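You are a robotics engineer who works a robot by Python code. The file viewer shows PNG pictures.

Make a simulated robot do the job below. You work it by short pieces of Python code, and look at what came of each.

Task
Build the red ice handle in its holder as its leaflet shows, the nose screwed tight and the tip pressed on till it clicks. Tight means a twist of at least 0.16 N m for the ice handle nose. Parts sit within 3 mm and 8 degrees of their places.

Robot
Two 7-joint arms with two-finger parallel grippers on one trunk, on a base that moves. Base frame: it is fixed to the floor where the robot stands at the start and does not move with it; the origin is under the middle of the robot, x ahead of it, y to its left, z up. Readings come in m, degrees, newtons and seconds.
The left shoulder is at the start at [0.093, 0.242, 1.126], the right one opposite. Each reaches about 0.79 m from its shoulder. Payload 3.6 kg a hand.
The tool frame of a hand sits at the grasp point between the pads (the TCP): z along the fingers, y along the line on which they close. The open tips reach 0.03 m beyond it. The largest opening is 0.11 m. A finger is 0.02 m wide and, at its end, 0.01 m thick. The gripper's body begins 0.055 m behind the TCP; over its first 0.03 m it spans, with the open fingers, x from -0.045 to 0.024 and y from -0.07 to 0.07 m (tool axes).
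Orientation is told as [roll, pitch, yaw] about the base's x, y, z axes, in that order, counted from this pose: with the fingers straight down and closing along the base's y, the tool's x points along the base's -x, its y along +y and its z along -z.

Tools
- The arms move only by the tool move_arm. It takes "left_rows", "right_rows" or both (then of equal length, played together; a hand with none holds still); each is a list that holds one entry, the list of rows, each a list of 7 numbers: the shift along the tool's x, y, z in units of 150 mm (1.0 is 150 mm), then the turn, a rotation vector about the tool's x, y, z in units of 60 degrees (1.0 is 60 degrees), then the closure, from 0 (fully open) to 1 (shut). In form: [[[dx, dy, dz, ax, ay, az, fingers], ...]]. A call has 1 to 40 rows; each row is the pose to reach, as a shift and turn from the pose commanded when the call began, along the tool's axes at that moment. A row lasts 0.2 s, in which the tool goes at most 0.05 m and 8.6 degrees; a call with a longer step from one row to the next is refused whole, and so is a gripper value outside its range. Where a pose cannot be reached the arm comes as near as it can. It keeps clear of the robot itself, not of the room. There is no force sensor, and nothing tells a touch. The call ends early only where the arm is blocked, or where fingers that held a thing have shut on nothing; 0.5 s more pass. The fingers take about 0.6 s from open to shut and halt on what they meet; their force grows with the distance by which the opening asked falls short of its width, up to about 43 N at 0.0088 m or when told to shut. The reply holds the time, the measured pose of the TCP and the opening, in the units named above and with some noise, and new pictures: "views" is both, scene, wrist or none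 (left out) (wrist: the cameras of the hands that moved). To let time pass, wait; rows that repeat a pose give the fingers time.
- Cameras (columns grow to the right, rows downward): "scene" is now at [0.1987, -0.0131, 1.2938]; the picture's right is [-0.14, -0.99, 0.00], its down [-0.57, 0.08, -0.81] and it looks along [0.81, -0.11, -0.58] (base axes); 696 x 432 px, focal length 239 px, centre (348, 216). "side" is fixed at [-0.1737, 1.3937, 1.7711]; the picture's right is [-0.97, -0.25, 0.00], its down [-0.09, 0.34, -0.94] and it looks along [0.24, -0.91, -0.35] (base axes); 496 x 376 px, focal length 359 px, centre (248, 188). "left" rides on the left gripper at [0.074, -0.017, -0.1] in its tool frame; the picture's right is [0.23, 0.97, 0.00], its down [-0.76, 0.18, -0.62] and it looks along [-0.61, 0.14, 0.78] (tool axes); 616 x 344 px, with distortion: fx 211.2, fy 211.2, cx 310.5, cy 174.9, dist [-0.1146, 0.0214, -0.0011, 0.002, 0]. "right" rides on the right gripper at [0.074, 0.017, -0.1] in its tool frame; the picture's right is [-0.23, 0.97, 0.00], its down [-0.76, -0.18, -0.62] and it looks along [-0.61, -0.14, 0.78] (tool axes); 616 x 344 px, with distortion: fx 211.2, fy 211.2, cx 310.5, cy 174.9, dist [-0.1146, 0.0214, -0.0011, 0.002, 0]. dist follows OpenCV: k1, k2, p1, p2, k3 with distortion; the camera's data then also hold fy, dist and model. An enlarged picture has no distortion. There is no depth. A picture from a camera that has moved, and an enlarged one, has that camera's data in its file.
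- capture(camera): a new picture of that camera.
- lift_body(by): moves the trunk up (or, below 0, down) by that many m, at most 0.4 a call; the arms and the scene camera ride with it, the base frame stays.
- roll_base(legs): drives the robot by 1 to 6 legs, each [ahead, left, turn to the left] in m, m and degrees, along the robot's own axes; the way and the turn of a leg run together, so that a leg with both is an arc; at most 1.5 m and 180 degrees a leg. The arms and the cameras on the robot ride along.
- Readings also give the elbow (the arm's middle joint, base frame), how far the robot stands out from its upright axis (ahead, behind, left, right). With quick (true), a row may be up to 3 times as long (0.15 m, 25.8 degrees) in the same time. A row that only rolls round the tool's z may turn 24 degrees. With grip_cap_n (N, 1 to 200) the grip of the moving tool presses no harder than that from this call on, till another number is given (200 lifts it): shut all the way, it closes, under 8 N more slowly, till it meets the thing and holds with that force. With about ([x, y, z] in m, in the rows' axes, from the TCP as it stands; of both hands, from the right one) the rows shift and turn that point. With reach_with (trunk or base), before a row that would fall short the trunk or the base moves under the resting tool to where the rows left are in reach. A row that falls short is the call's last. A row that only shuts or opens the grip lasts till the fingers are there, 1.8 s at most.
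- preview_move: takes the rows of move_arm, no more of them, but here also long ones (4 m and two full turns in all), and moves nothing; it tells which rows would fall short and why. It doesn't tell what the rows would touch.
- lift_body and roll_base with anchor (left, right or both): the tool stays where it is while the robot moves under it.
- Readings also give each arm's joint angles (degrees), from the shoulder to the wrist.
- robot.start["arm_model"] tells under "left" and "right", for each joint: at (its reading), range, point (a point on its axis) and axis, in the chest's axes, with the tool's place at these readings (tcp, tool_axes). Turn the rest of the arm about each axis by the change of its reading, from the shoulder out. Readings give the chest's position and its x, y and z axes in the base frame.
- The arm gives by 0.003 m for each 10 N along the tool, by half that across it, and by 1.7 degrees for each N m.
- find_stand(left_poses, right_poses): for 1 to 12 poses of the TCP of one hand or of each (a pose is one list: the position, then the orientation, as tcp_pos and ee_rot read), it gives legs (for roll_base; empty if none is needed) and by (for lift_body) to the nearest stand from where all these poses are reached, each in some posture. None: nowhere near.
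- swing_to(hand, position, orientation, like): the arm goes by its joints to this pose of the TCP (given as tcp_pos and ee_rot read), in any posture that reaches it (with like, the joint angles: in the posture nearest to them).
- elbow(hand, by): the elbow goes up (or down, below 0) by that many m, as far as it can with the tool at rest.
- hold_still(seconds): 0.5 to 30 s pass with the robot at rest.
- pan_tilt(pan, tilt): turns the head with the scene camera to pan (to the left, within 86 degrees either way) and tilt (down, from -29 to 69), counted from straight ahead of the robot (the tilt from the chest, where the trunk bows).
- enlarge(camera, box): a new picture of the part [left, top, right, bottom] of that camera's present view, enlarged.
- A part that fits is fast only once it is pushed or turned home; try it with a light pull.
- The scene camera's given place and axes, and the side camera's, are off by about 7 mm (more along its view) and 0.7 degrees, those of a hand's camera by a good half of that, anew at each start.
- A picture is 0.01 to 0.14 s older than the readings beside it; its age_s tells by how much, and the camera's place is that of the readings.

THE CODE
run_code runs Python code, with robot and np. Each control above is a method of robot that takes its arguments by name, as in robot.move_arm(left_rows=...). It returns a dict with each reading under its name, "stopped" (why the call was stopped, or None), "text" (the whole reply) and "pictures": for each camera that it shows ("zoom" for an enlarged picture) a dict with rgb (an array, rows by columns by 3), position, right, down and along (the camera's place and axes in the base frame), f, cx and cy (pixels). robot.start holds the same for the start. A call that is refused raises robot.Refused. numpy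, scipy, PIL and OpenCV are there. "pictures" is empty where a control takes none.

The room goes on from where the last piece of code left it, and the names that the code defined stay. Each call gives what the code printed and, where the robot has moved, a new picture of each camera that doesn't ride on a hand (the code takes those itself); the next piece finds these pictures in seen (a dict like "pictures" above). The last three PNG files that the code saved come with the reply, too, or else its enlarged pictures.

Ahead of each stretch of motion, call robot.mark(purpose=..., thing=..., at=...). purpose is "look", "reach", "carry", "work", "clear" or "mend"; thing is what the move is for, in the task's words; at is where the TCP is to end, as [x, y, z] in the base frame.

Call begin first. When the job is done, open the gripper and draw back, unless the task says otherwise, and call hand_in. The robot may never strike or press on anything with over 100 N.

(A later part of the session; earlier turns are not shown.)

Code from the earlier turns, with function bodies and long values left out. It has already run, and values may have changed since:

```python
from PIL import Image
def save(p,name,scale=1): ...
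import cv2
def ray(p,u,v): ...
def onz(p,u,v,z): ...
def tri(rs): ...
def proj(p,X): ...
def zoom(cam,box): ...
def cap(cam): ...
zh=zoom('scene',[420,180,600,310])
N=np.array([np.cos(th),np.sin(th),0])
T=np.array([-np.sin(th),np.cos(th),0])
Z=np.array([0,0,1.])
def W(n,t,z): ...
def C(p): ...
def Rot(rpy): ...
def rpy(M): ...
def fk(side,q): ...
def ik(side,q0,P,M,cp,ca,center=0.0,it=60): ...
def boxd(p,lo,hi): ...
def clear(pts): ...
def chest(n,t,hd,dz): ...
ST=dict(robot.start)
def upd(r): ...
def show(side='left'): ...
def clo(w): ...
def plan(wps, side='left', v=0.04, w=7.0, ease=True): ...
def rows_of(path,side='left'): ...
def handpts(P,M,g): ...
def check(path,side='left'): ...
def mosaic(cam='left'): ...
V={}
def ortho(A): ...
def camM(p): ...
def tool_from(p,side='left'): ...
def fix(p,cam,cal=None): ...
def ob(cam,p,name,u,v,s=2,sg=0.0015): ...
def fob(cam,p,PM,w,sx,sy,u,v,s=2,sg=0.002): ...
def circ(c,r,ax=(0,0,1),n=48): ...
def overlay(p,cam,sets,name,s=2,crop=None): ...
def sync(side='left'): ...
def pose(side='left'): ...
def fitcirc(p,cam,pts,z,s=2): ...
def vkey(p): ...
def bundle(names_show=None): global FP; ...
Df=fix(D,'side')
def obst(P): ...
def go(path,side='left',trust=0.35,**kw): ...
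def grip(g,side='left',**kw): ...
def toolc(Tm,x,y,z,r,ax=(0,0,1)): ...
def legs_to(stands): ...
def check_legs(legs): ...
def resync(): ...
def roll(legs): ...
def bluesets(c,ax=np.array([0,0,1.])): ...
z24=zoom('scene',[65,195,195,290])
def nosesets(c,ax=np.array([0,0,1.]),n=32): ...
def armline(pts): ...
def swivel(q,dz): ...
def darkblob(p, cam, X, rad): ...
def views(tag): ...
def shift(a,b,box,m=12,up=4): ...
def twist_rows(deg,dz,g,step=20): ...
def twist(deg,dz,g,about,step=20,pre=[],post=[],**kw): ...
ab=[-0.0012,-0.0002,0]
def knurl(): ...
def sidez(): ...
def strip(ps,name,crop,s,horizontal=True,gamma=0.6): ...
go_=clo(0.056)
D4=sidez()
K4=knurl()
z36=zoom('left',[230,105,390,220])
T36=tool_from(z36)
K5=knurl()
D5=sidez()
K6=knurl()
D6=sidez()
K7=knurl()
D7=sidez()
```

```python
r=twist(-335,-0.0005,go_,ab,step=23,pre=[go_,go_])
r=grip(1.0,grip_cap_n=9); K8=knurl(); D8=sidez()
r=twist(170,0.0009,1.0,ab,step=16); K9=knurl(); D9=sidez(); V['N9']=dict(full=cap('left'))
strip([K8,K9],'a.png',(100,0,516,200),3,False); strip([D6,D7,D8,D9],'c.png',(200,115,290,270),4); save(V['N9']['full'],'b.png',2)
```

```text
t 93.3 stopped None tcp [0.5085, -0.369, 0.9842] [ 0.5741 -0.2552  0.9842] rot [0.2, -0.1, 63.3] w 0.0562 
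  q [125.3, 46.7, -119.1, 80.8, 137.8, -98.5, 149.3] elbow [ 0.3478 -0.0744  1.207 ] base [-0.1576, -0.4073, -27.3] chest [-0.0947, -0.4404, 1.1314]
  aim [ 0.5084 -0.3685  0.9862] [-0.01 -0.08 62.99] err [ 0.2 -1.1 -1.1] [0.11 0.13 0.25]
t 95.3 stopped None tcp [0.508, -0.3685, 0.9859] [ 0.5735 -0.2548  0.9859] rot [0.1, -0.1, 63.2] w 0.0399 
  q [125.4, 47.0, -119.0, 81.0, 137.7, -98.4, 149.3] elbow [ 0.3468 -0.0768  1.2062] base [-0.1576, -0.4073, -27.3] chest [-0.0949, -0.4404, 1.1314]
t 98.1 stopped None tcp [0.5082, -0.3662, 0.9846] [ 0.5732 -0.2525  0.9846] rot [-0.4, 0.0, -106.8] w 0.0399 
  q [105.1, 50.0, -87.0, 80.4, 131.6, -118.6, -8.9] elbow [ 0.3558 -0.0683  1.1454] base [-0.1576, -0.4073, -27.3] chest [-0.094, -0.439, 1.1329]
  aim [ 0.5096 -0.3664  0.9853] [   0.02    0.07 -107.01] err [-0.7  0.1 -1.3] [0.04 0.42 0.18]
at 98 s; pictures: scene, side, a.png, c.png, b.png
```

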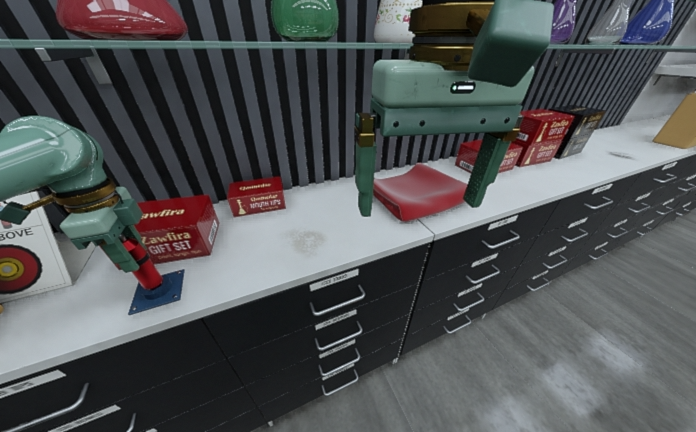

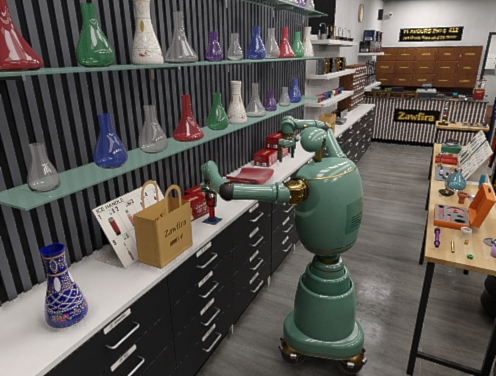

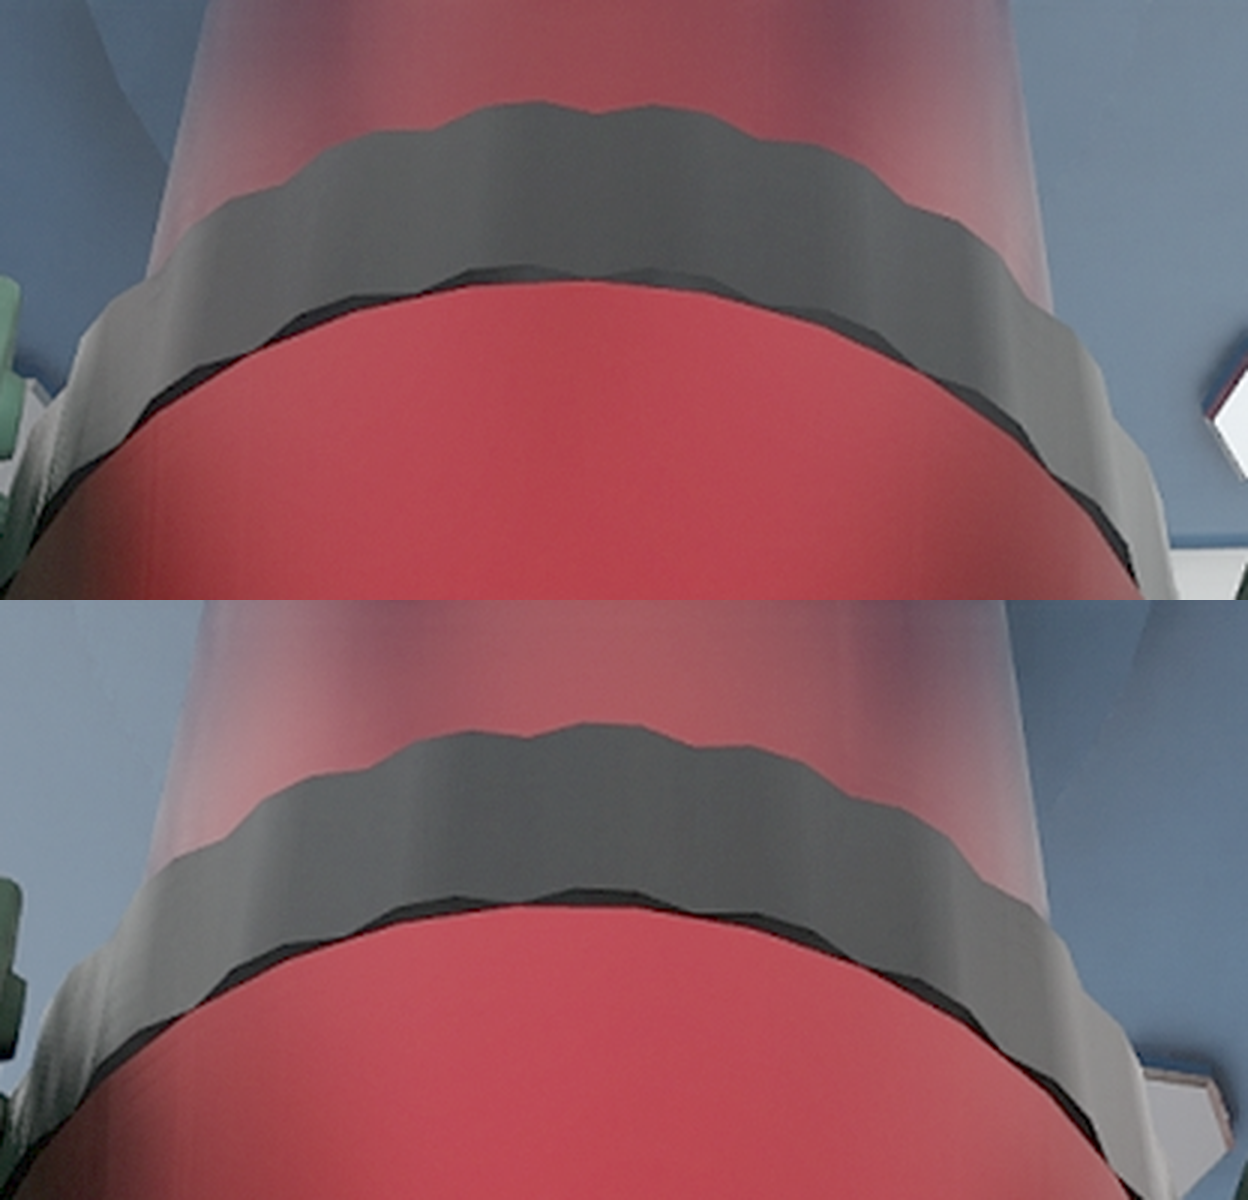

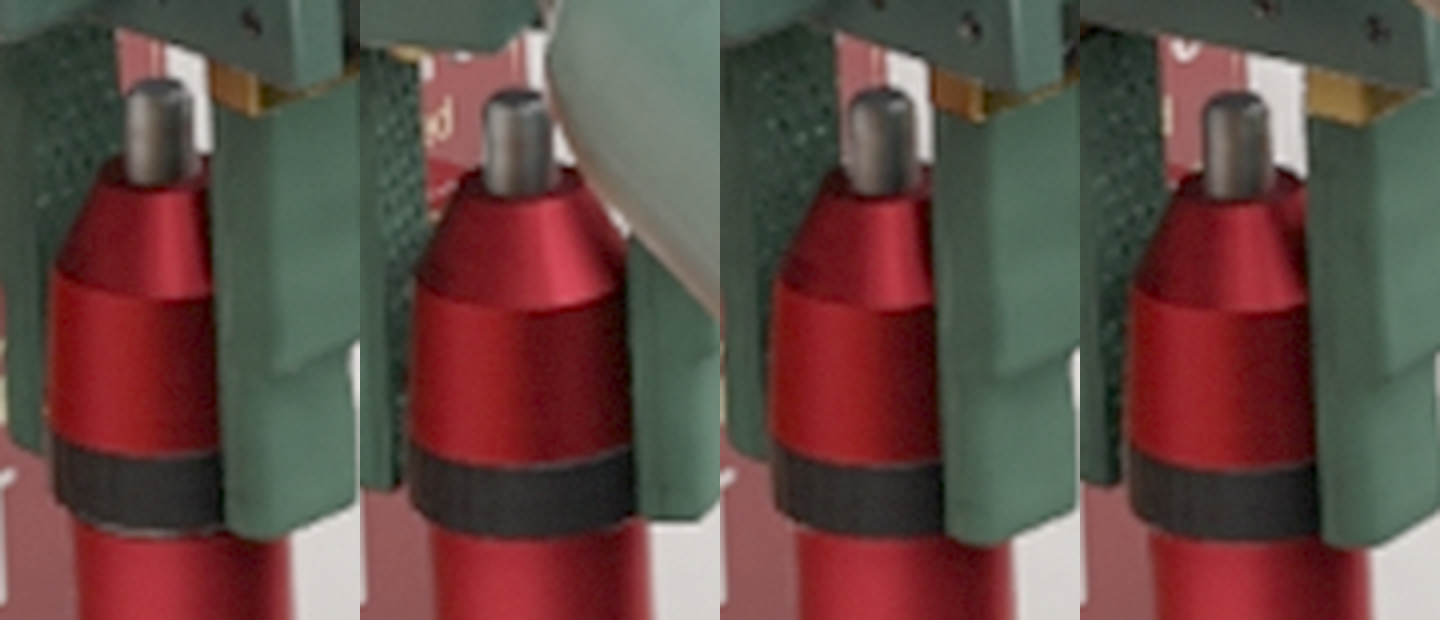

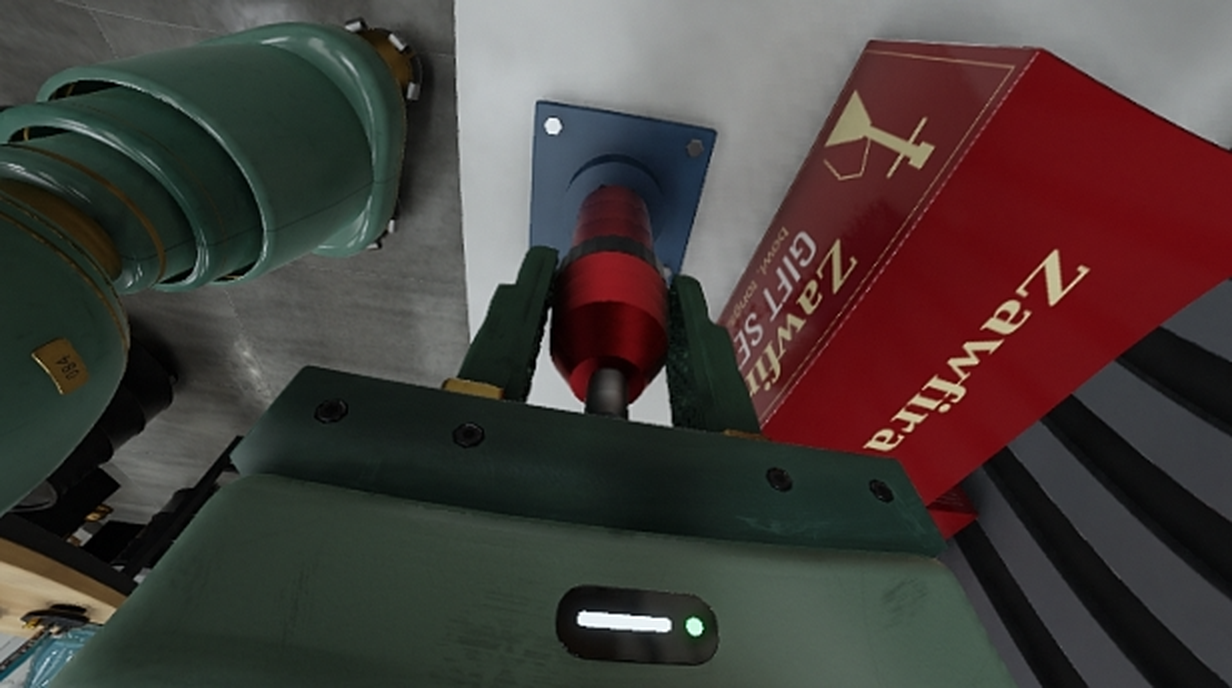

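```python
def bg(): return [zoom('left',[250,35,370,105]),zoom('left',[400,15,560,130]),zoom('left',[410,120,570,230])]
G9=bg()
r=twist(14,0.0,1.0,ab,step=5,pre=[1.0,1.0],grip_cap_n=16); G10=bg(); K10=knurl(); D10=sidez()
strip([K9,K10],'a.png',(100,0,516,200),3,False); strip([D7,D9,D10],'c.png',(200,115,290,270),4)
```

```text
t 99.5 stopped None tcp [0.5082, -0.3658, 0.9844] [ 0.5731 -0.2521  0.9844] rot [-0.1, 0.1, -120.2] w 0.0401 
  q [103.4, 50.1, -84.3, 80.7, 131.1, -120.2, -21.2] elbow [ 0.3527 -0.0661  1.14  ] base [-0.1576, -0.4073, -27.3] chest [-0.0938, -0.439, 1.1329]
  aim [ 0.5099 -0.3666  0.9853] [   0.      0.08 -121.01] err [-1.   0.5 -0.7] [0.04 0.17 0.81]
at 100 s; pictures: scene, side, a.png, c.png
```

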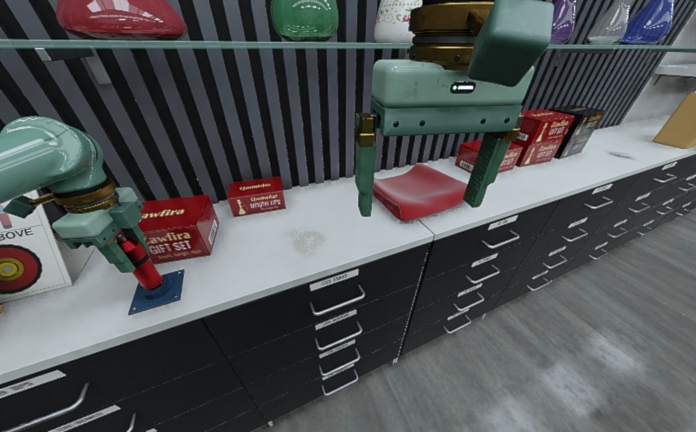

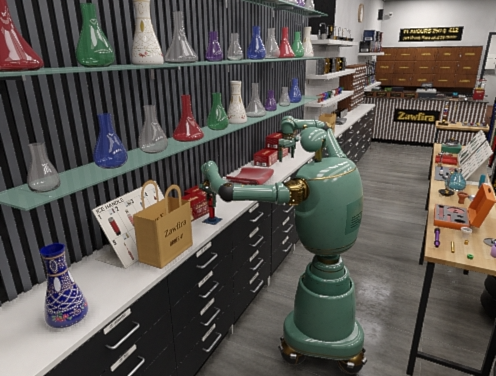

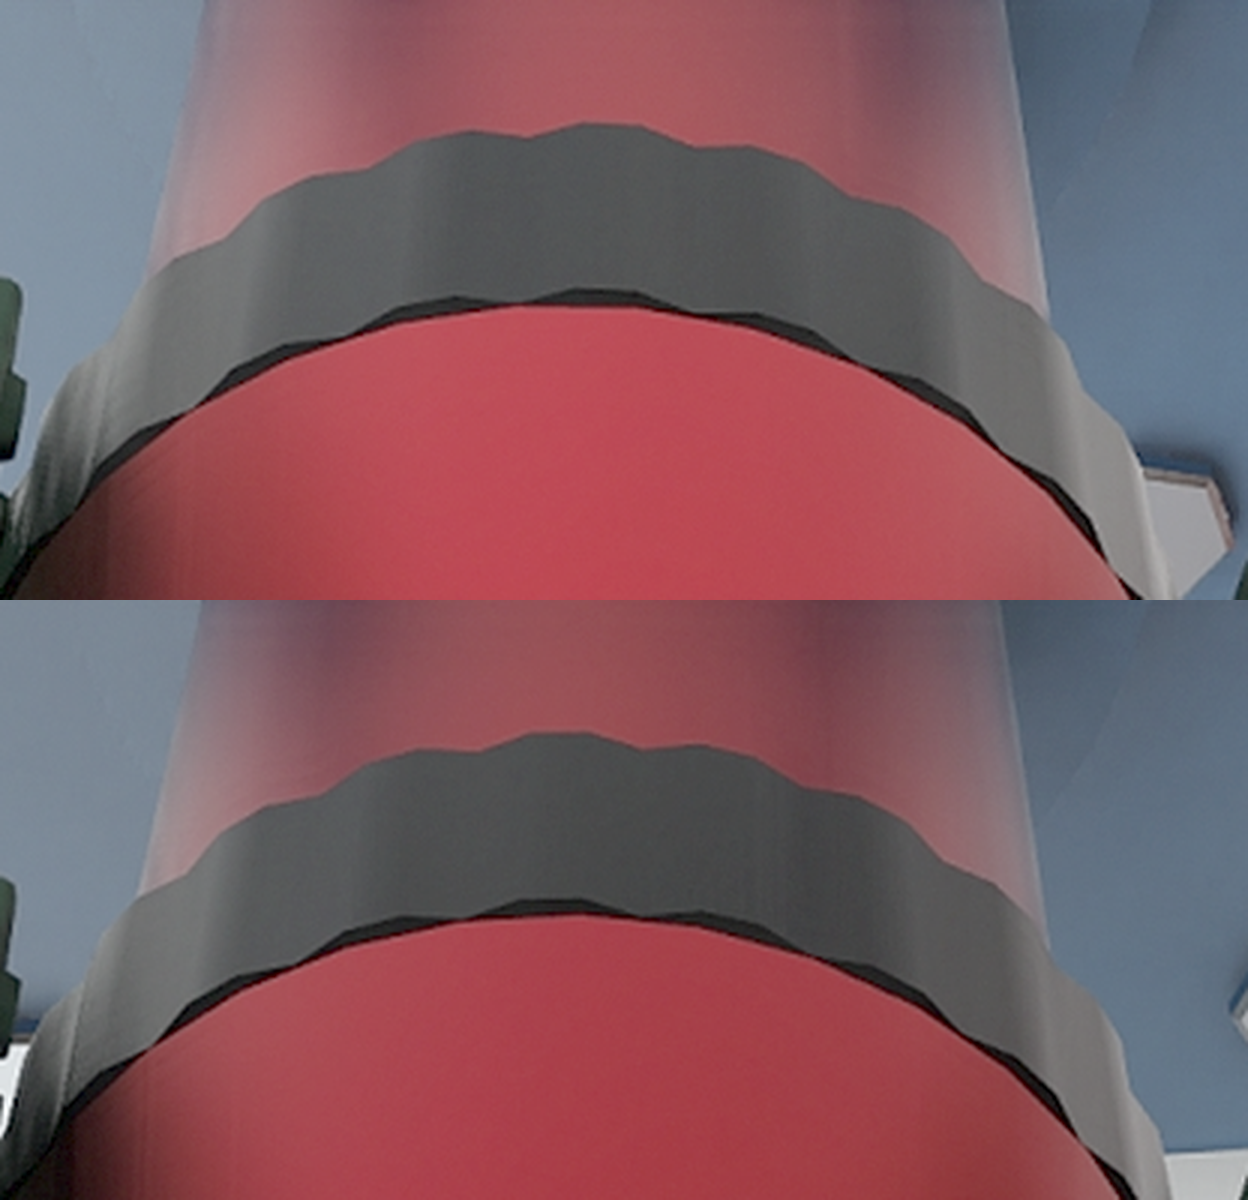

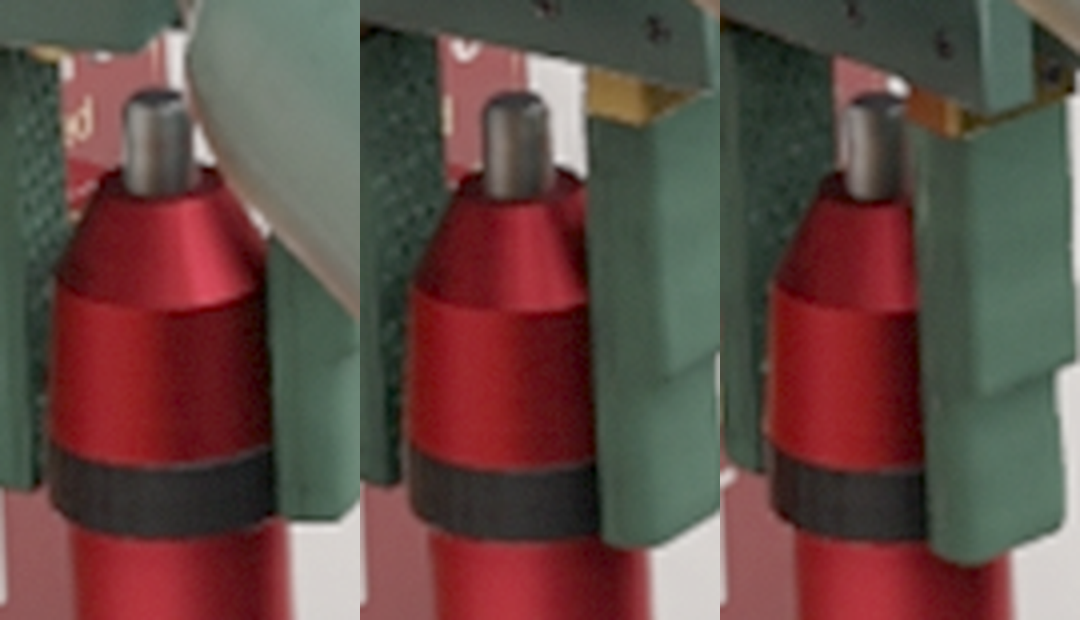

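```python
robot.mark(purpose='clear',thing='ice handle nose',at=list(map(float,W(0.555,-0.31,1.008))))
r=grip(clo(0.06)); G11=bg(); K11=knurl()
print('bg shift',shift(G10[1],G11[1],(150,60,460,290),m=25), G10[1]['f'], rpy(sync()[1]))
Bx=V['S0']['tiles']; zA=zoom('scene',[80,170,300,300]); zB=zoom('side',[175,172,235,217]); zC=zoom('scene',[0,20,240,130])
save(zA,'a.png',2); save(zC,'b.png',2); zE=zoom('side',[150,95,290,200]); save(zE,'c.png',2)
```

```text
t 100.1 stopped None tcp [0.5085, -0.3657, 0.985] [ 0.5734 -0.252   0.985 ] rot [-0.2, 0.0, -120.7] w 0.0601 
  q [103.4, 50.0, -84.2, 80.4, 131.1, -120.4, -21.8] elbow [ 0.3559 -0.0678  1.1393] base [-0.1576, -0.4073, -27.3] chest [-0.0937, -0.439, 1.1329]
bg shift [-4.75   -9.      0.8712] 520.4 [  -0.2132   -0.0666 -120.7264]
at 100 s; pictures: scene, side, a.png, b.png, c.png
```

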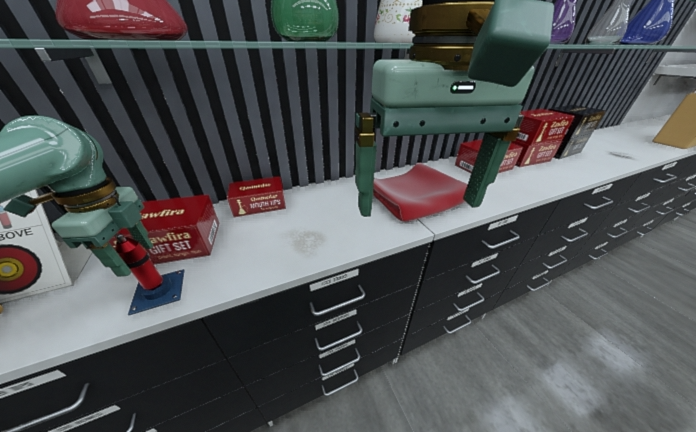

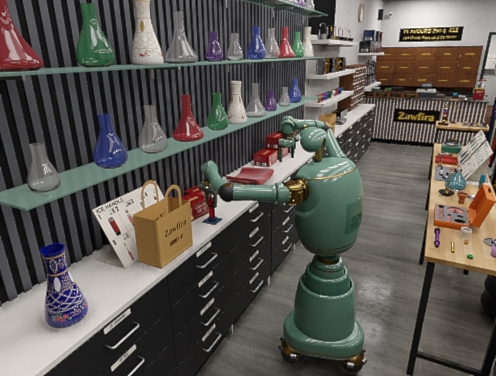

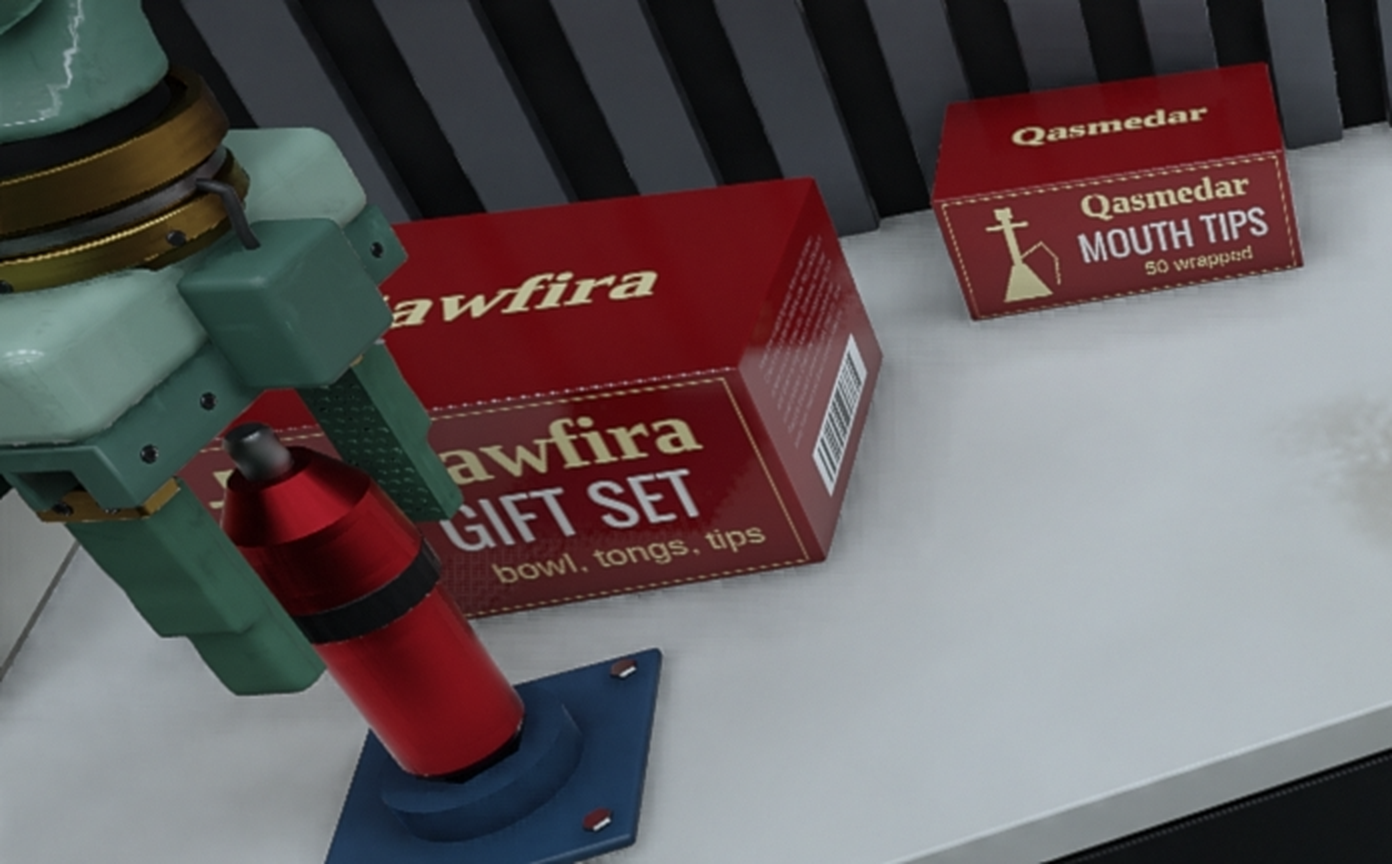

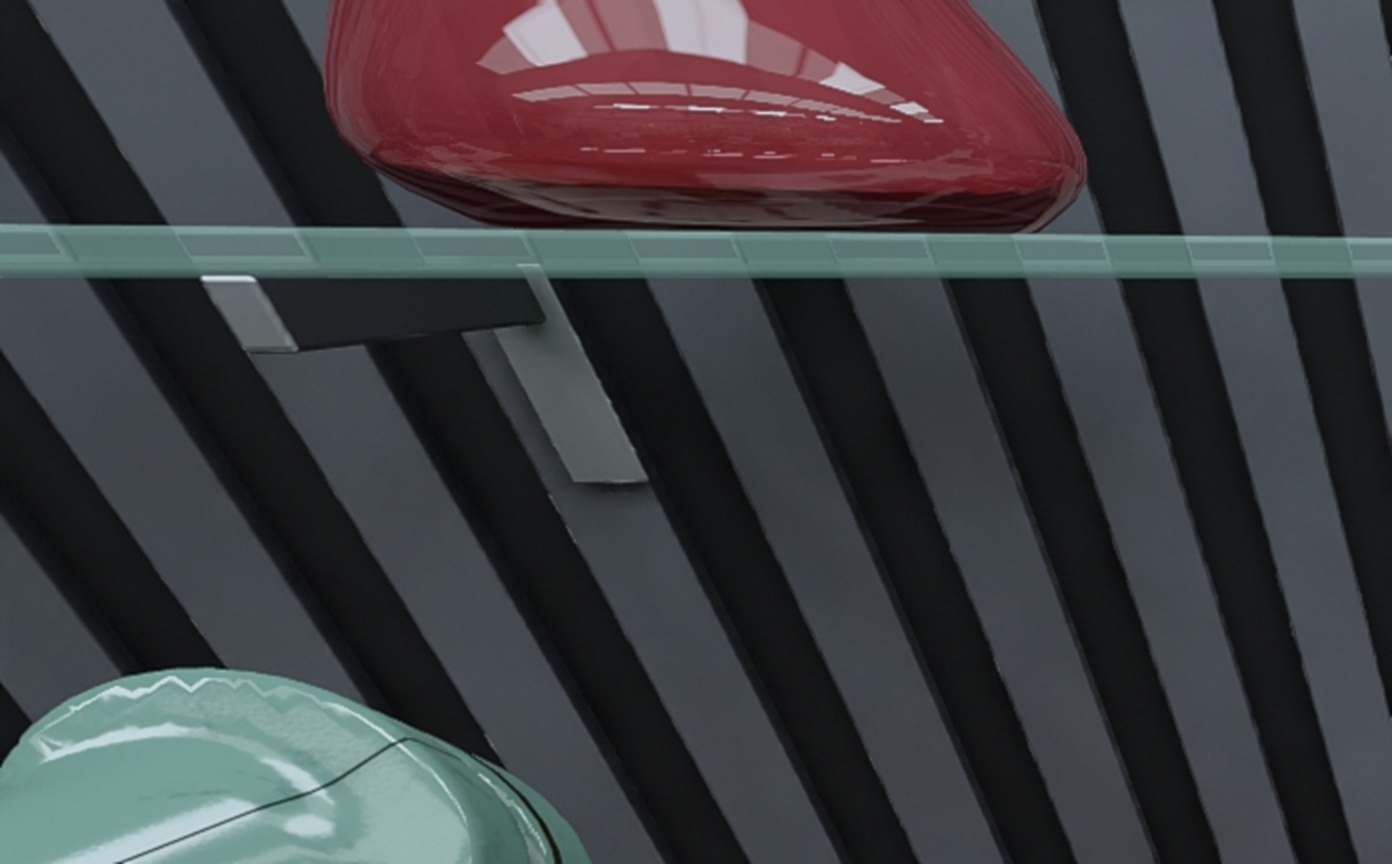

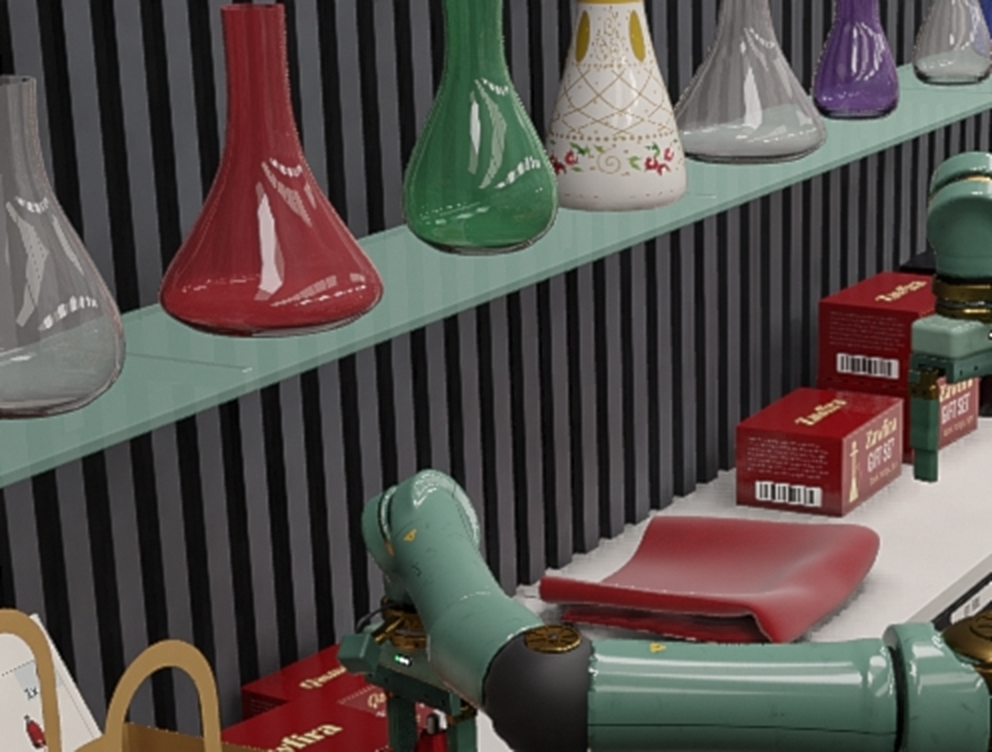

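```python
qA=fix(zA,'scene'); qC=fix(zC,'scene')
def onn(p,u,v,n):
    o,d=ray(p,u,v); return o+d*(n-o@N)/(d@N)
fr=onz(qA,825/2,561/2,0.859); br=onz(qA,882/2,357/2,0.859); print('FR',C(fr),'BR',C(br))
o,d=ray(qA,738/2,367/2); top=tri([(o,d),(fr,Z)]); print(C(top[0]),top[1]); hb=top[0][2]
print('BR top',C(onz(qA,812/2,178/2,hb)))
qh=fix(zh,'scene'); print('FL top',C(onz(qh,95,114,hb)),'BL top',C(onz(qh,84,26,hb)),'FR',C(onz(qh,391,153,hb)),'BR',C(onz(qh,333,50,hb)))
print('small box',C(onz(qA,974/2,321/2,0.859)),C(onz(qA,1304/2,267/2,0.859)))
print('bracket wall',C(onn(qC,610/2,483/2,0.905)),C(onn(qC,544/2,322/2,0.905)),C(onn(qC,530/2,265/2,0.905)),'front',C(onn(qC,272/2,352/2,0.71)),C(onn(qC,230/2,277/2,0.71)),'shelf under',C(onn(qC,700/2,277/2,0.67)))
print('wrist top',C(onn(qC,190/2,668/2,0.57)),C(onn(qC,190/2,668/2,0.53)))
```

```text
FR [ 0.6475 -0.3531  0.859 ] BR [ 0.7835 -0.3753  0.859 ]
[ 0.6476 -0.3535  0.9574] [0.0004, 0.0004]
BR top [ 0.7831 -0.3752  0.9574]
FL top [ 0.6807 -0.157   0.9574] BL top [ 0.8144 -0.1782  0.9574] FR [ 0.6476 -0.352   0.9574] BR [ 0.7881 -0.3778  0.9574]
small box [ 0.797  -0.4165  0.859 ] [ 0.7801 -0.5738  0.859 ]
bracket wall [ 0.905  -0.2382  1.2177] [ 0.905  -0.2433  1.2705] [ 0.905  -0.2477  1.2879] front [ 0.71   -0.2438  1.2713] [ 0.71   -0.2446  1.2879] shelf under [ 0.67   -0.3549  1.2888]
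wrist top [ 0.57   -0.2569  1.2201] [ 0.53   -0.2775  1.227 ]
at 100 s; pictures: none, as the robot has not moved
```

```python
qn=fix(V['N9']['full'],'left')
for uv,z in[((422,85),0.07),((396,230),0.07),((408,130),0.15),((404,130),0.2)]: print(C(onz(qn,uv[0]/2,uv[1]/2,z)))
print('handles',C(tri([ray(fix(V['L5']['full'],'left'),740/2,186/2),ray(fix(V['L7']['full'],'left'),738/2,10/2)])[0]))
def obst(P):
    p=np.stack([P@N,P@T,P[:,2]],1); o={}
    o['wall']=0.903-p[:,0]
    o['shelf']=boxd(p,[0.66,-2,1.287],[0.9,0.70,1.55]); o['bracket']=boxd(p,[0.70,-0.253,1.268],[0.9,-0.235,1.3])
    o['bag']=boxd(p,[0.51,0.02,0.8],[0.655,0.275,1.10]); o['handles']=boxd(p,[0.505,0.08,0.8],[0.655,0.21,1.23])
    o['leaf']=np.min([boxd(p,[0.663+0.15*s,-0.08,0.8],[0.855 if s==0 else 0.83,0.343,0.862+0.265*s]) for s in np.linspace(0,1,21)],0)
    o['vase']=np.min([np.hypot(np.maximum(np.hypot(p[:,0]-0.64,p[:,1]-0.668)-r,0),np.maximum(p[:,2]-z,0)) for r,z in[(0.085,0.93),(0.065,0.98),(0.045,1.15)]],0)
    a=np.radians(9.5); d=p-[0.6475,-0.353,0]; pb=np.stack([d[:,0]*np.cos(a)-d[:,1]*np.sin(a),d[:,0]*np.sin(a)+d[:,1]*np.cos(a),d[:,2]],1)
    o['box']=boxd(pb,[0,0,0.8],[0.139,0.2,0.959]); o['box2']=boxd(p,[0.78,-0.585,0.8],[0.9,-0.415,0.925])
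    o['handle']=np.min([np.hypot(np.maximum(np.hypot(p[:,0]-0.5745,p[:,1]+0.2535)-r,0),np.maximum(p[:,2]-z,0)) for r,z in[(0.02,0.988),(0.012,1.003),(0.006,1.018)]],0)
    return o
p0,M0=pose()
pathL=plan([(p0+M0@[-0.04,0,-0.014],None,None),(W(0.565,-0.33,1.006),[0,0,-112],clo(0.045))]); check(pathL)
```

```text
[ 0.1468 -0.3191  0.07  ]
[ 0.0388 -0.6701  0.07  ]
[ 0.141  -0.3978  0.15  ]
[ 0.1555 -0.3867  0.2   ]
handles [ 0.4519 -0.0987  0.7667]
rows 4 arm (0.053, 'wrist', 'handle', 0) hand (0.008, 'handle', 0) ikerr 0.0 q [ 108.   40.  -88.   79.  134. -120.   -5.]
every row is in reach
at 100 s; pictures: scene, side
```

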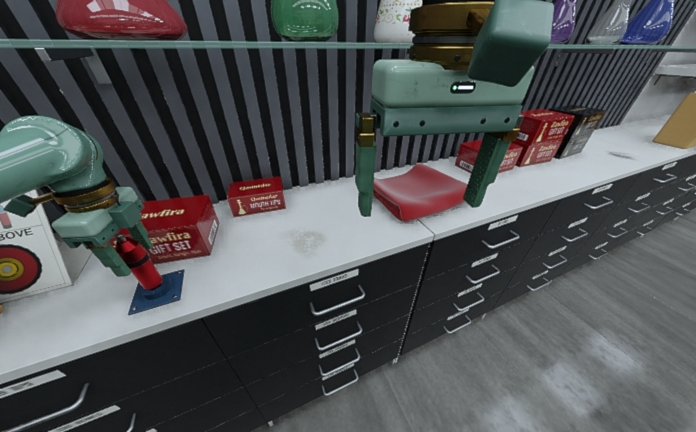

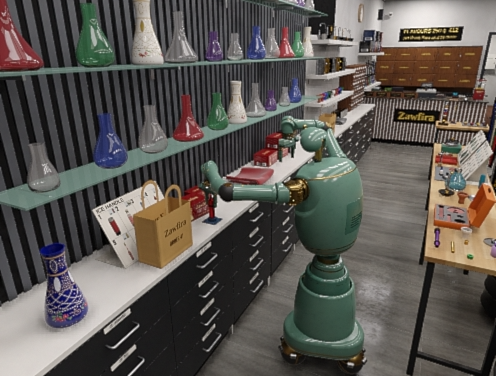

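```python
r=go(pathL)
legs=legs_to([(0.14,-0.435,ST['robot x, y, heading'][2])]); m,e=check_legs(legs)
robot.mark(purpose='look',thing='ice handle tip',at=list(map(float,e)))
if m>0.012:
    r=roll(legs); V['L20']=mosaic('left'); save(V['L20']['full'],'a.png',2); save(zoom('scene',[0,150,330,400]),'b.png',2)
```

```text
t 101.4 stopped None tcp [0.4839, -0.4403, 1.0054] [ 0.5649 -0.3301  1.0054] rot [0.1, 0.2, -111.6] w 0.0482 
  q [107.9, 40.5, -88.0, 79.5, 134.2, -119.7, -4.4] elbow [ 0.3747 -0.1163  1.1587] base [-0.1576, -0.4073, -27.3] chest [-0.0938, -0.439, 1.1329]
  aim [ 0.484  -0.4403  1.006 ] err mm [ 0.5 -0.2 -1.1] cam-tcp [ 0.4851 -0.4407  1.0045] rot err [ 0.12 -0.14  0.35]
[[0.20306092764398742, 0.0515767186130987, 0.0]] {'left arm': (0.036, 'fore', 'bracket'), 'left hand': (0.016, 'box'), 'right arm': (0.12, 'wrist', 'shelf'), 'right hand': (0.111, 'shelf')} left tcp ends [ 0.7743 -0.3339  1.0054]
t 104.7 stopped None tcp [0.6887, -0.4872, 1.0041] [ 0.7749 -0.3334  1.0041] rot [0.0, 0.2, -111.6] w 0.0449 
  q [107.9, 40.4, -88.0, 79.3, 134.2, -119.8, -4.5] elbow [ 0.5831 -0.1162  1.1565] base [0.0436, -0.4529, -27.1] chest [0.1105, -0.4873, 1.1324]
  base nt [  0.1368  -0.4339 -27.1   ]
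at 105 s; pictures: scene, side, a.png, b.png
```

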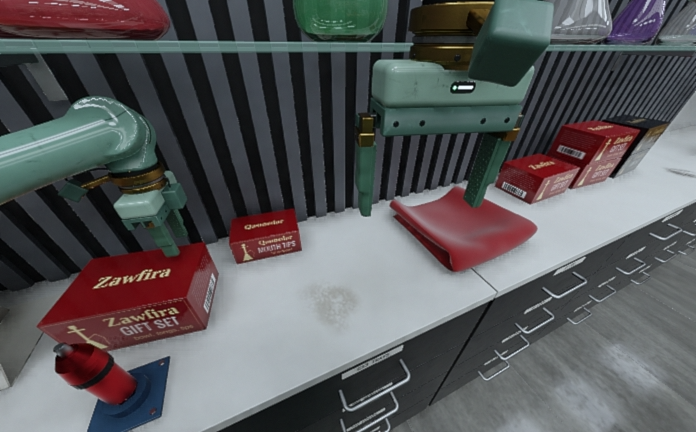

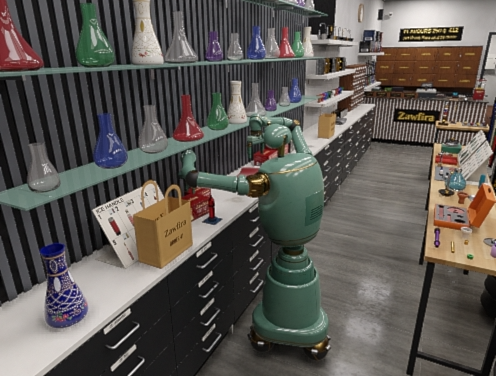

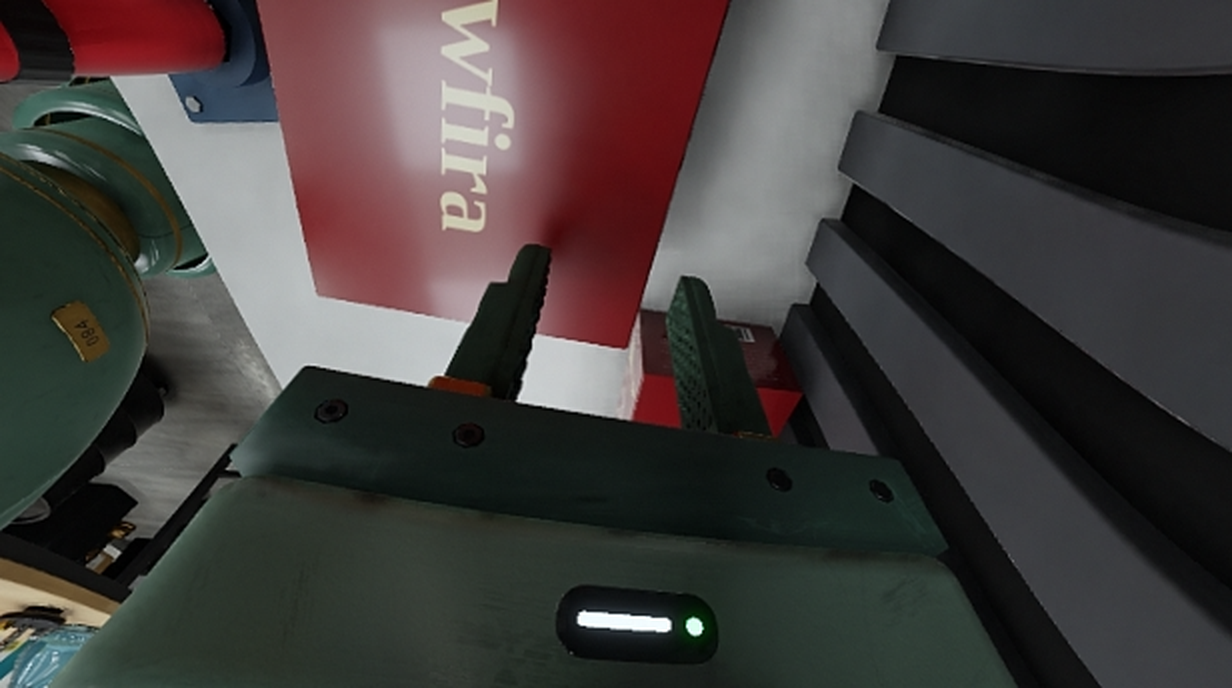

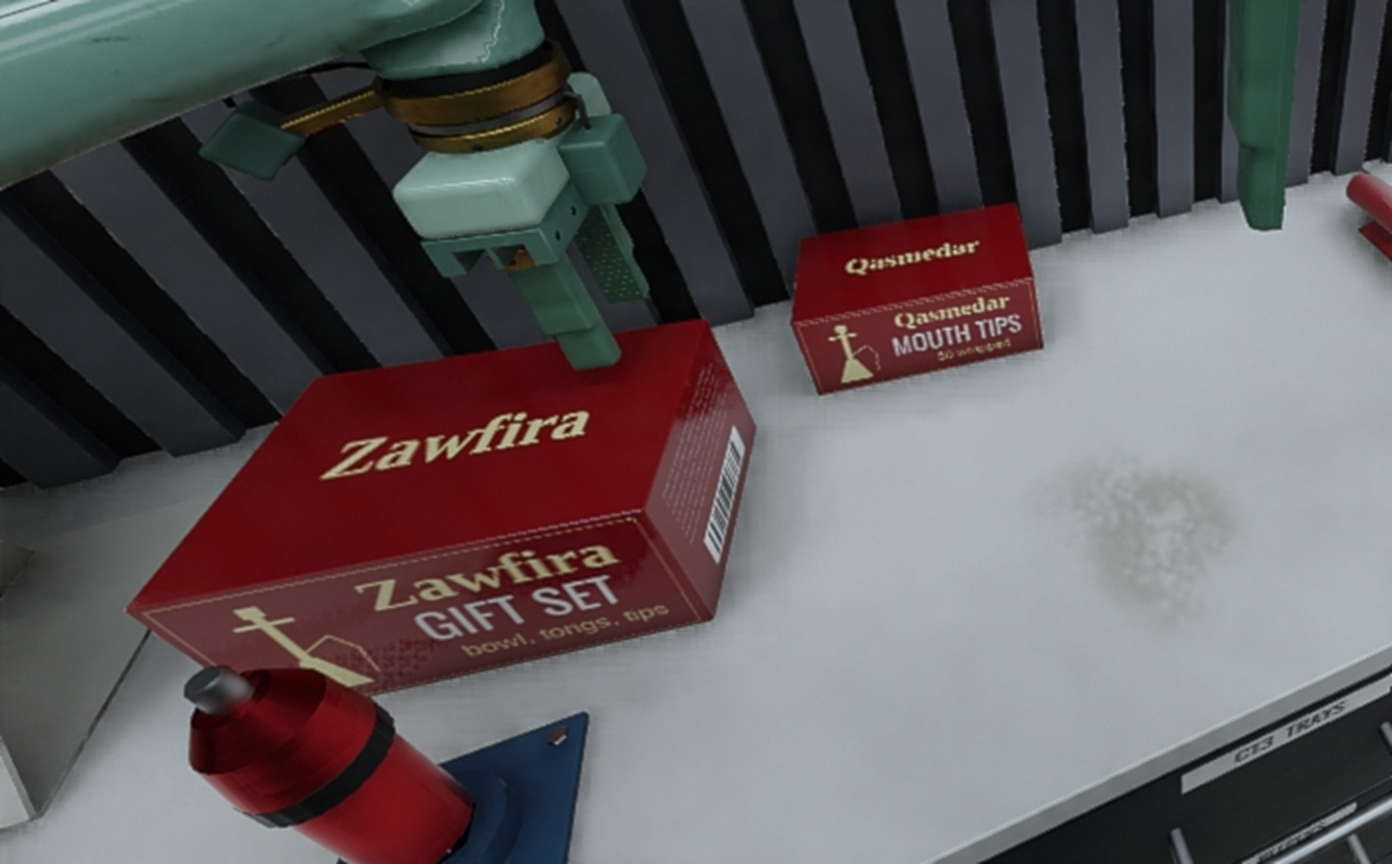

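```python
ims=[np.array(Image.fromarray(V[k]['full']['rgb'][130:344,466:616]).resize((450,642),Image.LANCZOS)) for k in('L12','L3','L4')]
Image.fromarray(np.hstack(ims)).save('a.png'); save(V['L4']['full'],'b.png',2)
# coverage of a point 2 cm over the counter
nn,tt=np.meshgrid(np.arange(0.49,0.905,0.005),np.arange(-1.6,1.6,0.005),indexing='ij'); G=np.stack([nn,tt,0*nn+0.88],-1).reshape(-1,3); GW=G[:,:1]*N+G[:,1:2]*T+G[:,2:]*Z
def inside(p):
    a=np.radians(9.5); d=p-[0.6475,-0.353,0]; u=d[:,0]*np.cos(a)-d[:,1]*np.sin(a); v=d[:,0]*np.sin(a)+d[:,1]*np.cos(a); n,t_,z=p.T
    m=(u>0)&(u<0.139)&(v>0)&(v<0.2)&(z<0.959)
    m|=(n>0.515)&(n<0.65)&(t_>0.02)&(t_<0.27)&(z<1.10); m|=(n>0.785)&(n<0.88)&(t_>-0.58)&(t_<-0.42)&(z<0.925)
    m|=(t_>-0.08)&(t_<0.343)&(z<1.125)&(np.abs(n-0.675-(z-0.86)*0.57)<0.012)
    m|=(np.hypot(n-0.635,t_-0.667)<np.interp(z,[0.86,0.9,1.05,1.145,1.146],[0.075,0.08,0.032,0.038,0]))
    m|=(n>0.6)&(n<0.87)&(t_>0.86)&(t_<1.15)&(z<0.95)
    return m
cov=np.zeros(len(G),int)
pics=[(fix(v['full'],{'L':'left','N':'left','R':'right','S':'scene'}[k[0]]),k[0]) for k,v in V.items() if 'full' in v]+[(Df,'D'),(fix(cap('scene'),'scene'),'S'),(fix(z24,'scene'),'S'),(qA,'S')]
for q,k in pics:
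    c=GW-q['position']; ok=(c@q['along'])>0.45*np.linalg.norm(c,axis=1); uv=proj(q,GW); h,w=q['rgb'].shape[:2]
    ok&=(uv[:,0]>0)&(uv[:,0]<w)&(uv[:,1]>0)&(uv[:,1]<h)
    if k in'LNR':
        m=np.zeros((h,w),np.uint8); poly=np.array([(25,344),(115,230),(150,183),(450,228),(475,275),(510,344)])
        if k=='R': poly=np.array([(0,344),(120,295),(150,238),(510,180),(560,250),(616,290),(616,344)])
        cv2.fillPoly(m,[poly],1); i=np.where(ok)[0]; ok[i]=m[uv[i,1].astype(int),uv[i,0].astype(int)]==0
    cc=C(q['position']); i=np.where(ok)[0]; d=cc-G[i]; Ld=np.linalg.norm(d,axis=1,keepdims=True); d/=Ld; hid=np.zeros(len(i),bool)
    for s_ in np.arange(0,0.7,0.008): hid|=inside(G[i]+d*np.minimum(s_,Ld))
    cov[i[~hid]]+=1
im=np.clip(cov,0,3).reshape(nn.shape)*50+(cov>0).reshape(nn.shape)*100; im=np.stack([im]*3,-1).astype(np.uint8); im[inside(G).reshape(nn.shape)]=(200,60,60)
im=cv2.resize(im[::-1,::-1],None,fx=2,fy=2,interpolation=0); im=np.vstack([im,np.full((24,im.shape[1],3),255,np.uint8)])
for t_ in np.arange(-1.4,1.5,0.2): cv2.putText(im,'|%.1f'%t_,(int((1.6-t_)*400),im.shape[0]-8),0,0.45,(0,0,0),1)
Image.fromarray(im).save('c.png')
```

```text
at 105 s; pictures: a.png, b.png, c.png
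```

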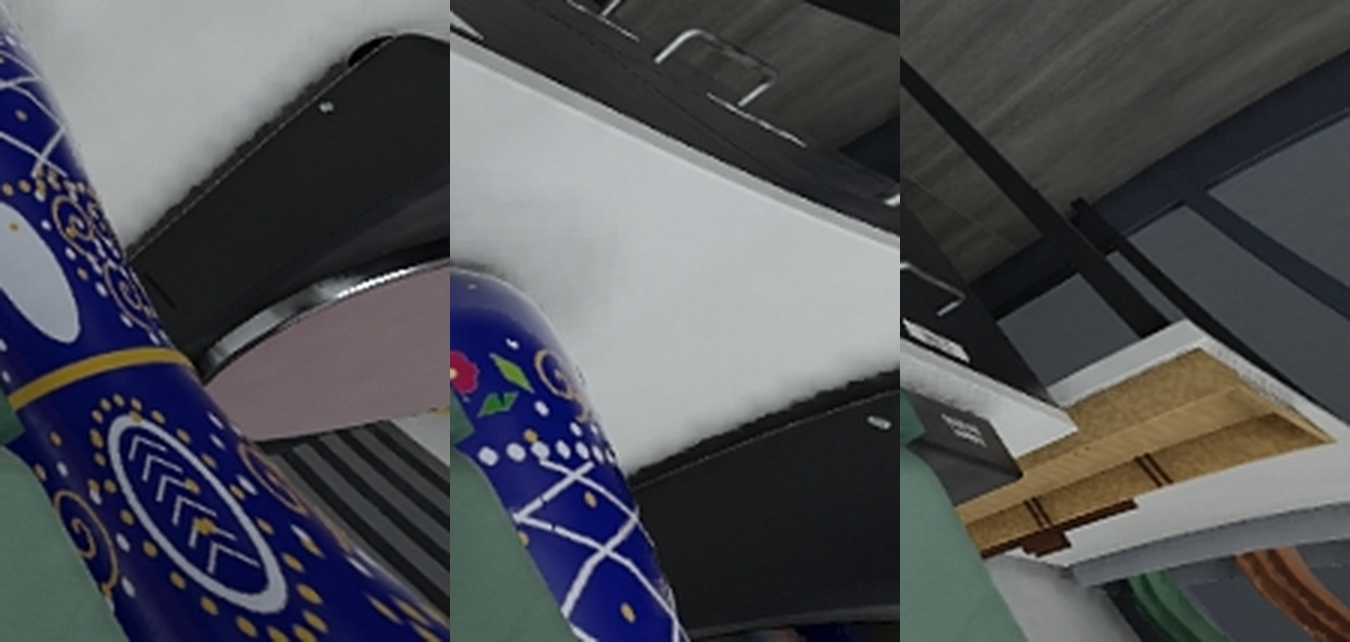

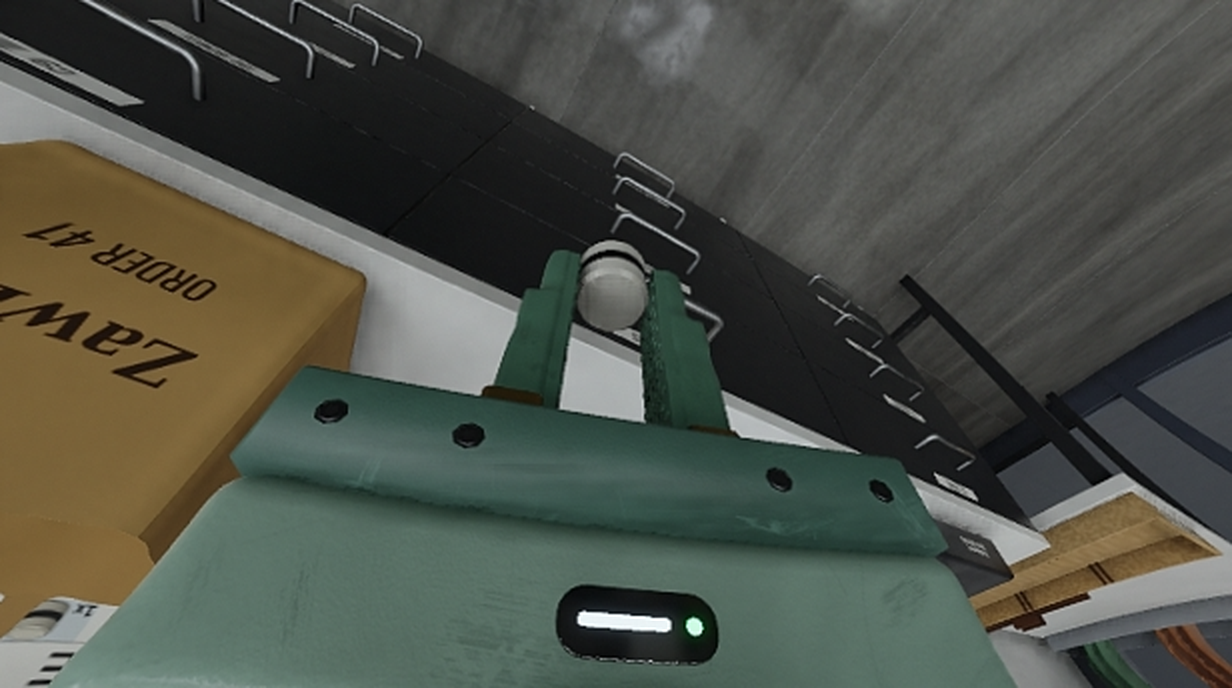

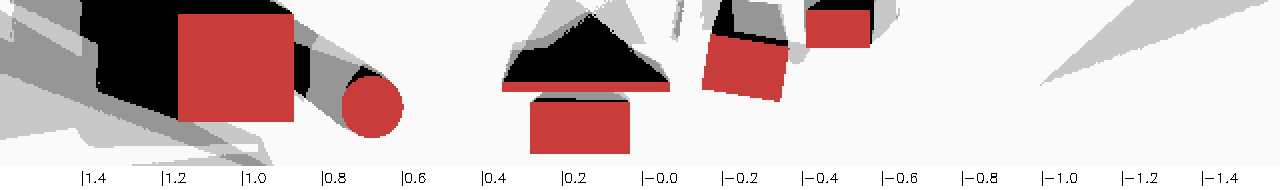

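```python
path=plan([(W(0.805,-0.25,1.004),None,None)],v=0.03); check(path)
robot.mark(purpose='look',thing='ice handle tip',at=list(map(float,path[-1][0])))
r=go(path); V['L21']=mosaic('left'); save(V['L21']['full'],'a.png',2)
```

```text
rows 4 arm (0.019, 'wrist', 'bracket', 3) hand (0.015, 'box', 0) ikerr 0.0 q [ 106.   47.  -86.   73.  133. -122.  -16.]
every row is in reach
t 105.8 stopped None tcp [0.7348, -0.4116, 1.0053] [ 0.8043 -0.2498  1.0053] rot [0.0, 0.1, -111.6] w 0.0449 
  q [106.4, 47.0, -85.2, 72.5, 133.0, -122.7, -16.3] elbow [ 0.5689 -0.0867  1.1478] base [0.0434, -0.4529, -27.1] chest [0.1103, -0.4867, 1.132]
  aim [ 0.7354 -0.4119  1.004 ] err mm [0.1 0.9 1.2] cam-tcp [ 0.7363 -0.4104  1.0051] rot err [-0.03  0.04  0.02]
at 106 s; pictures: scene, side, a.png
```

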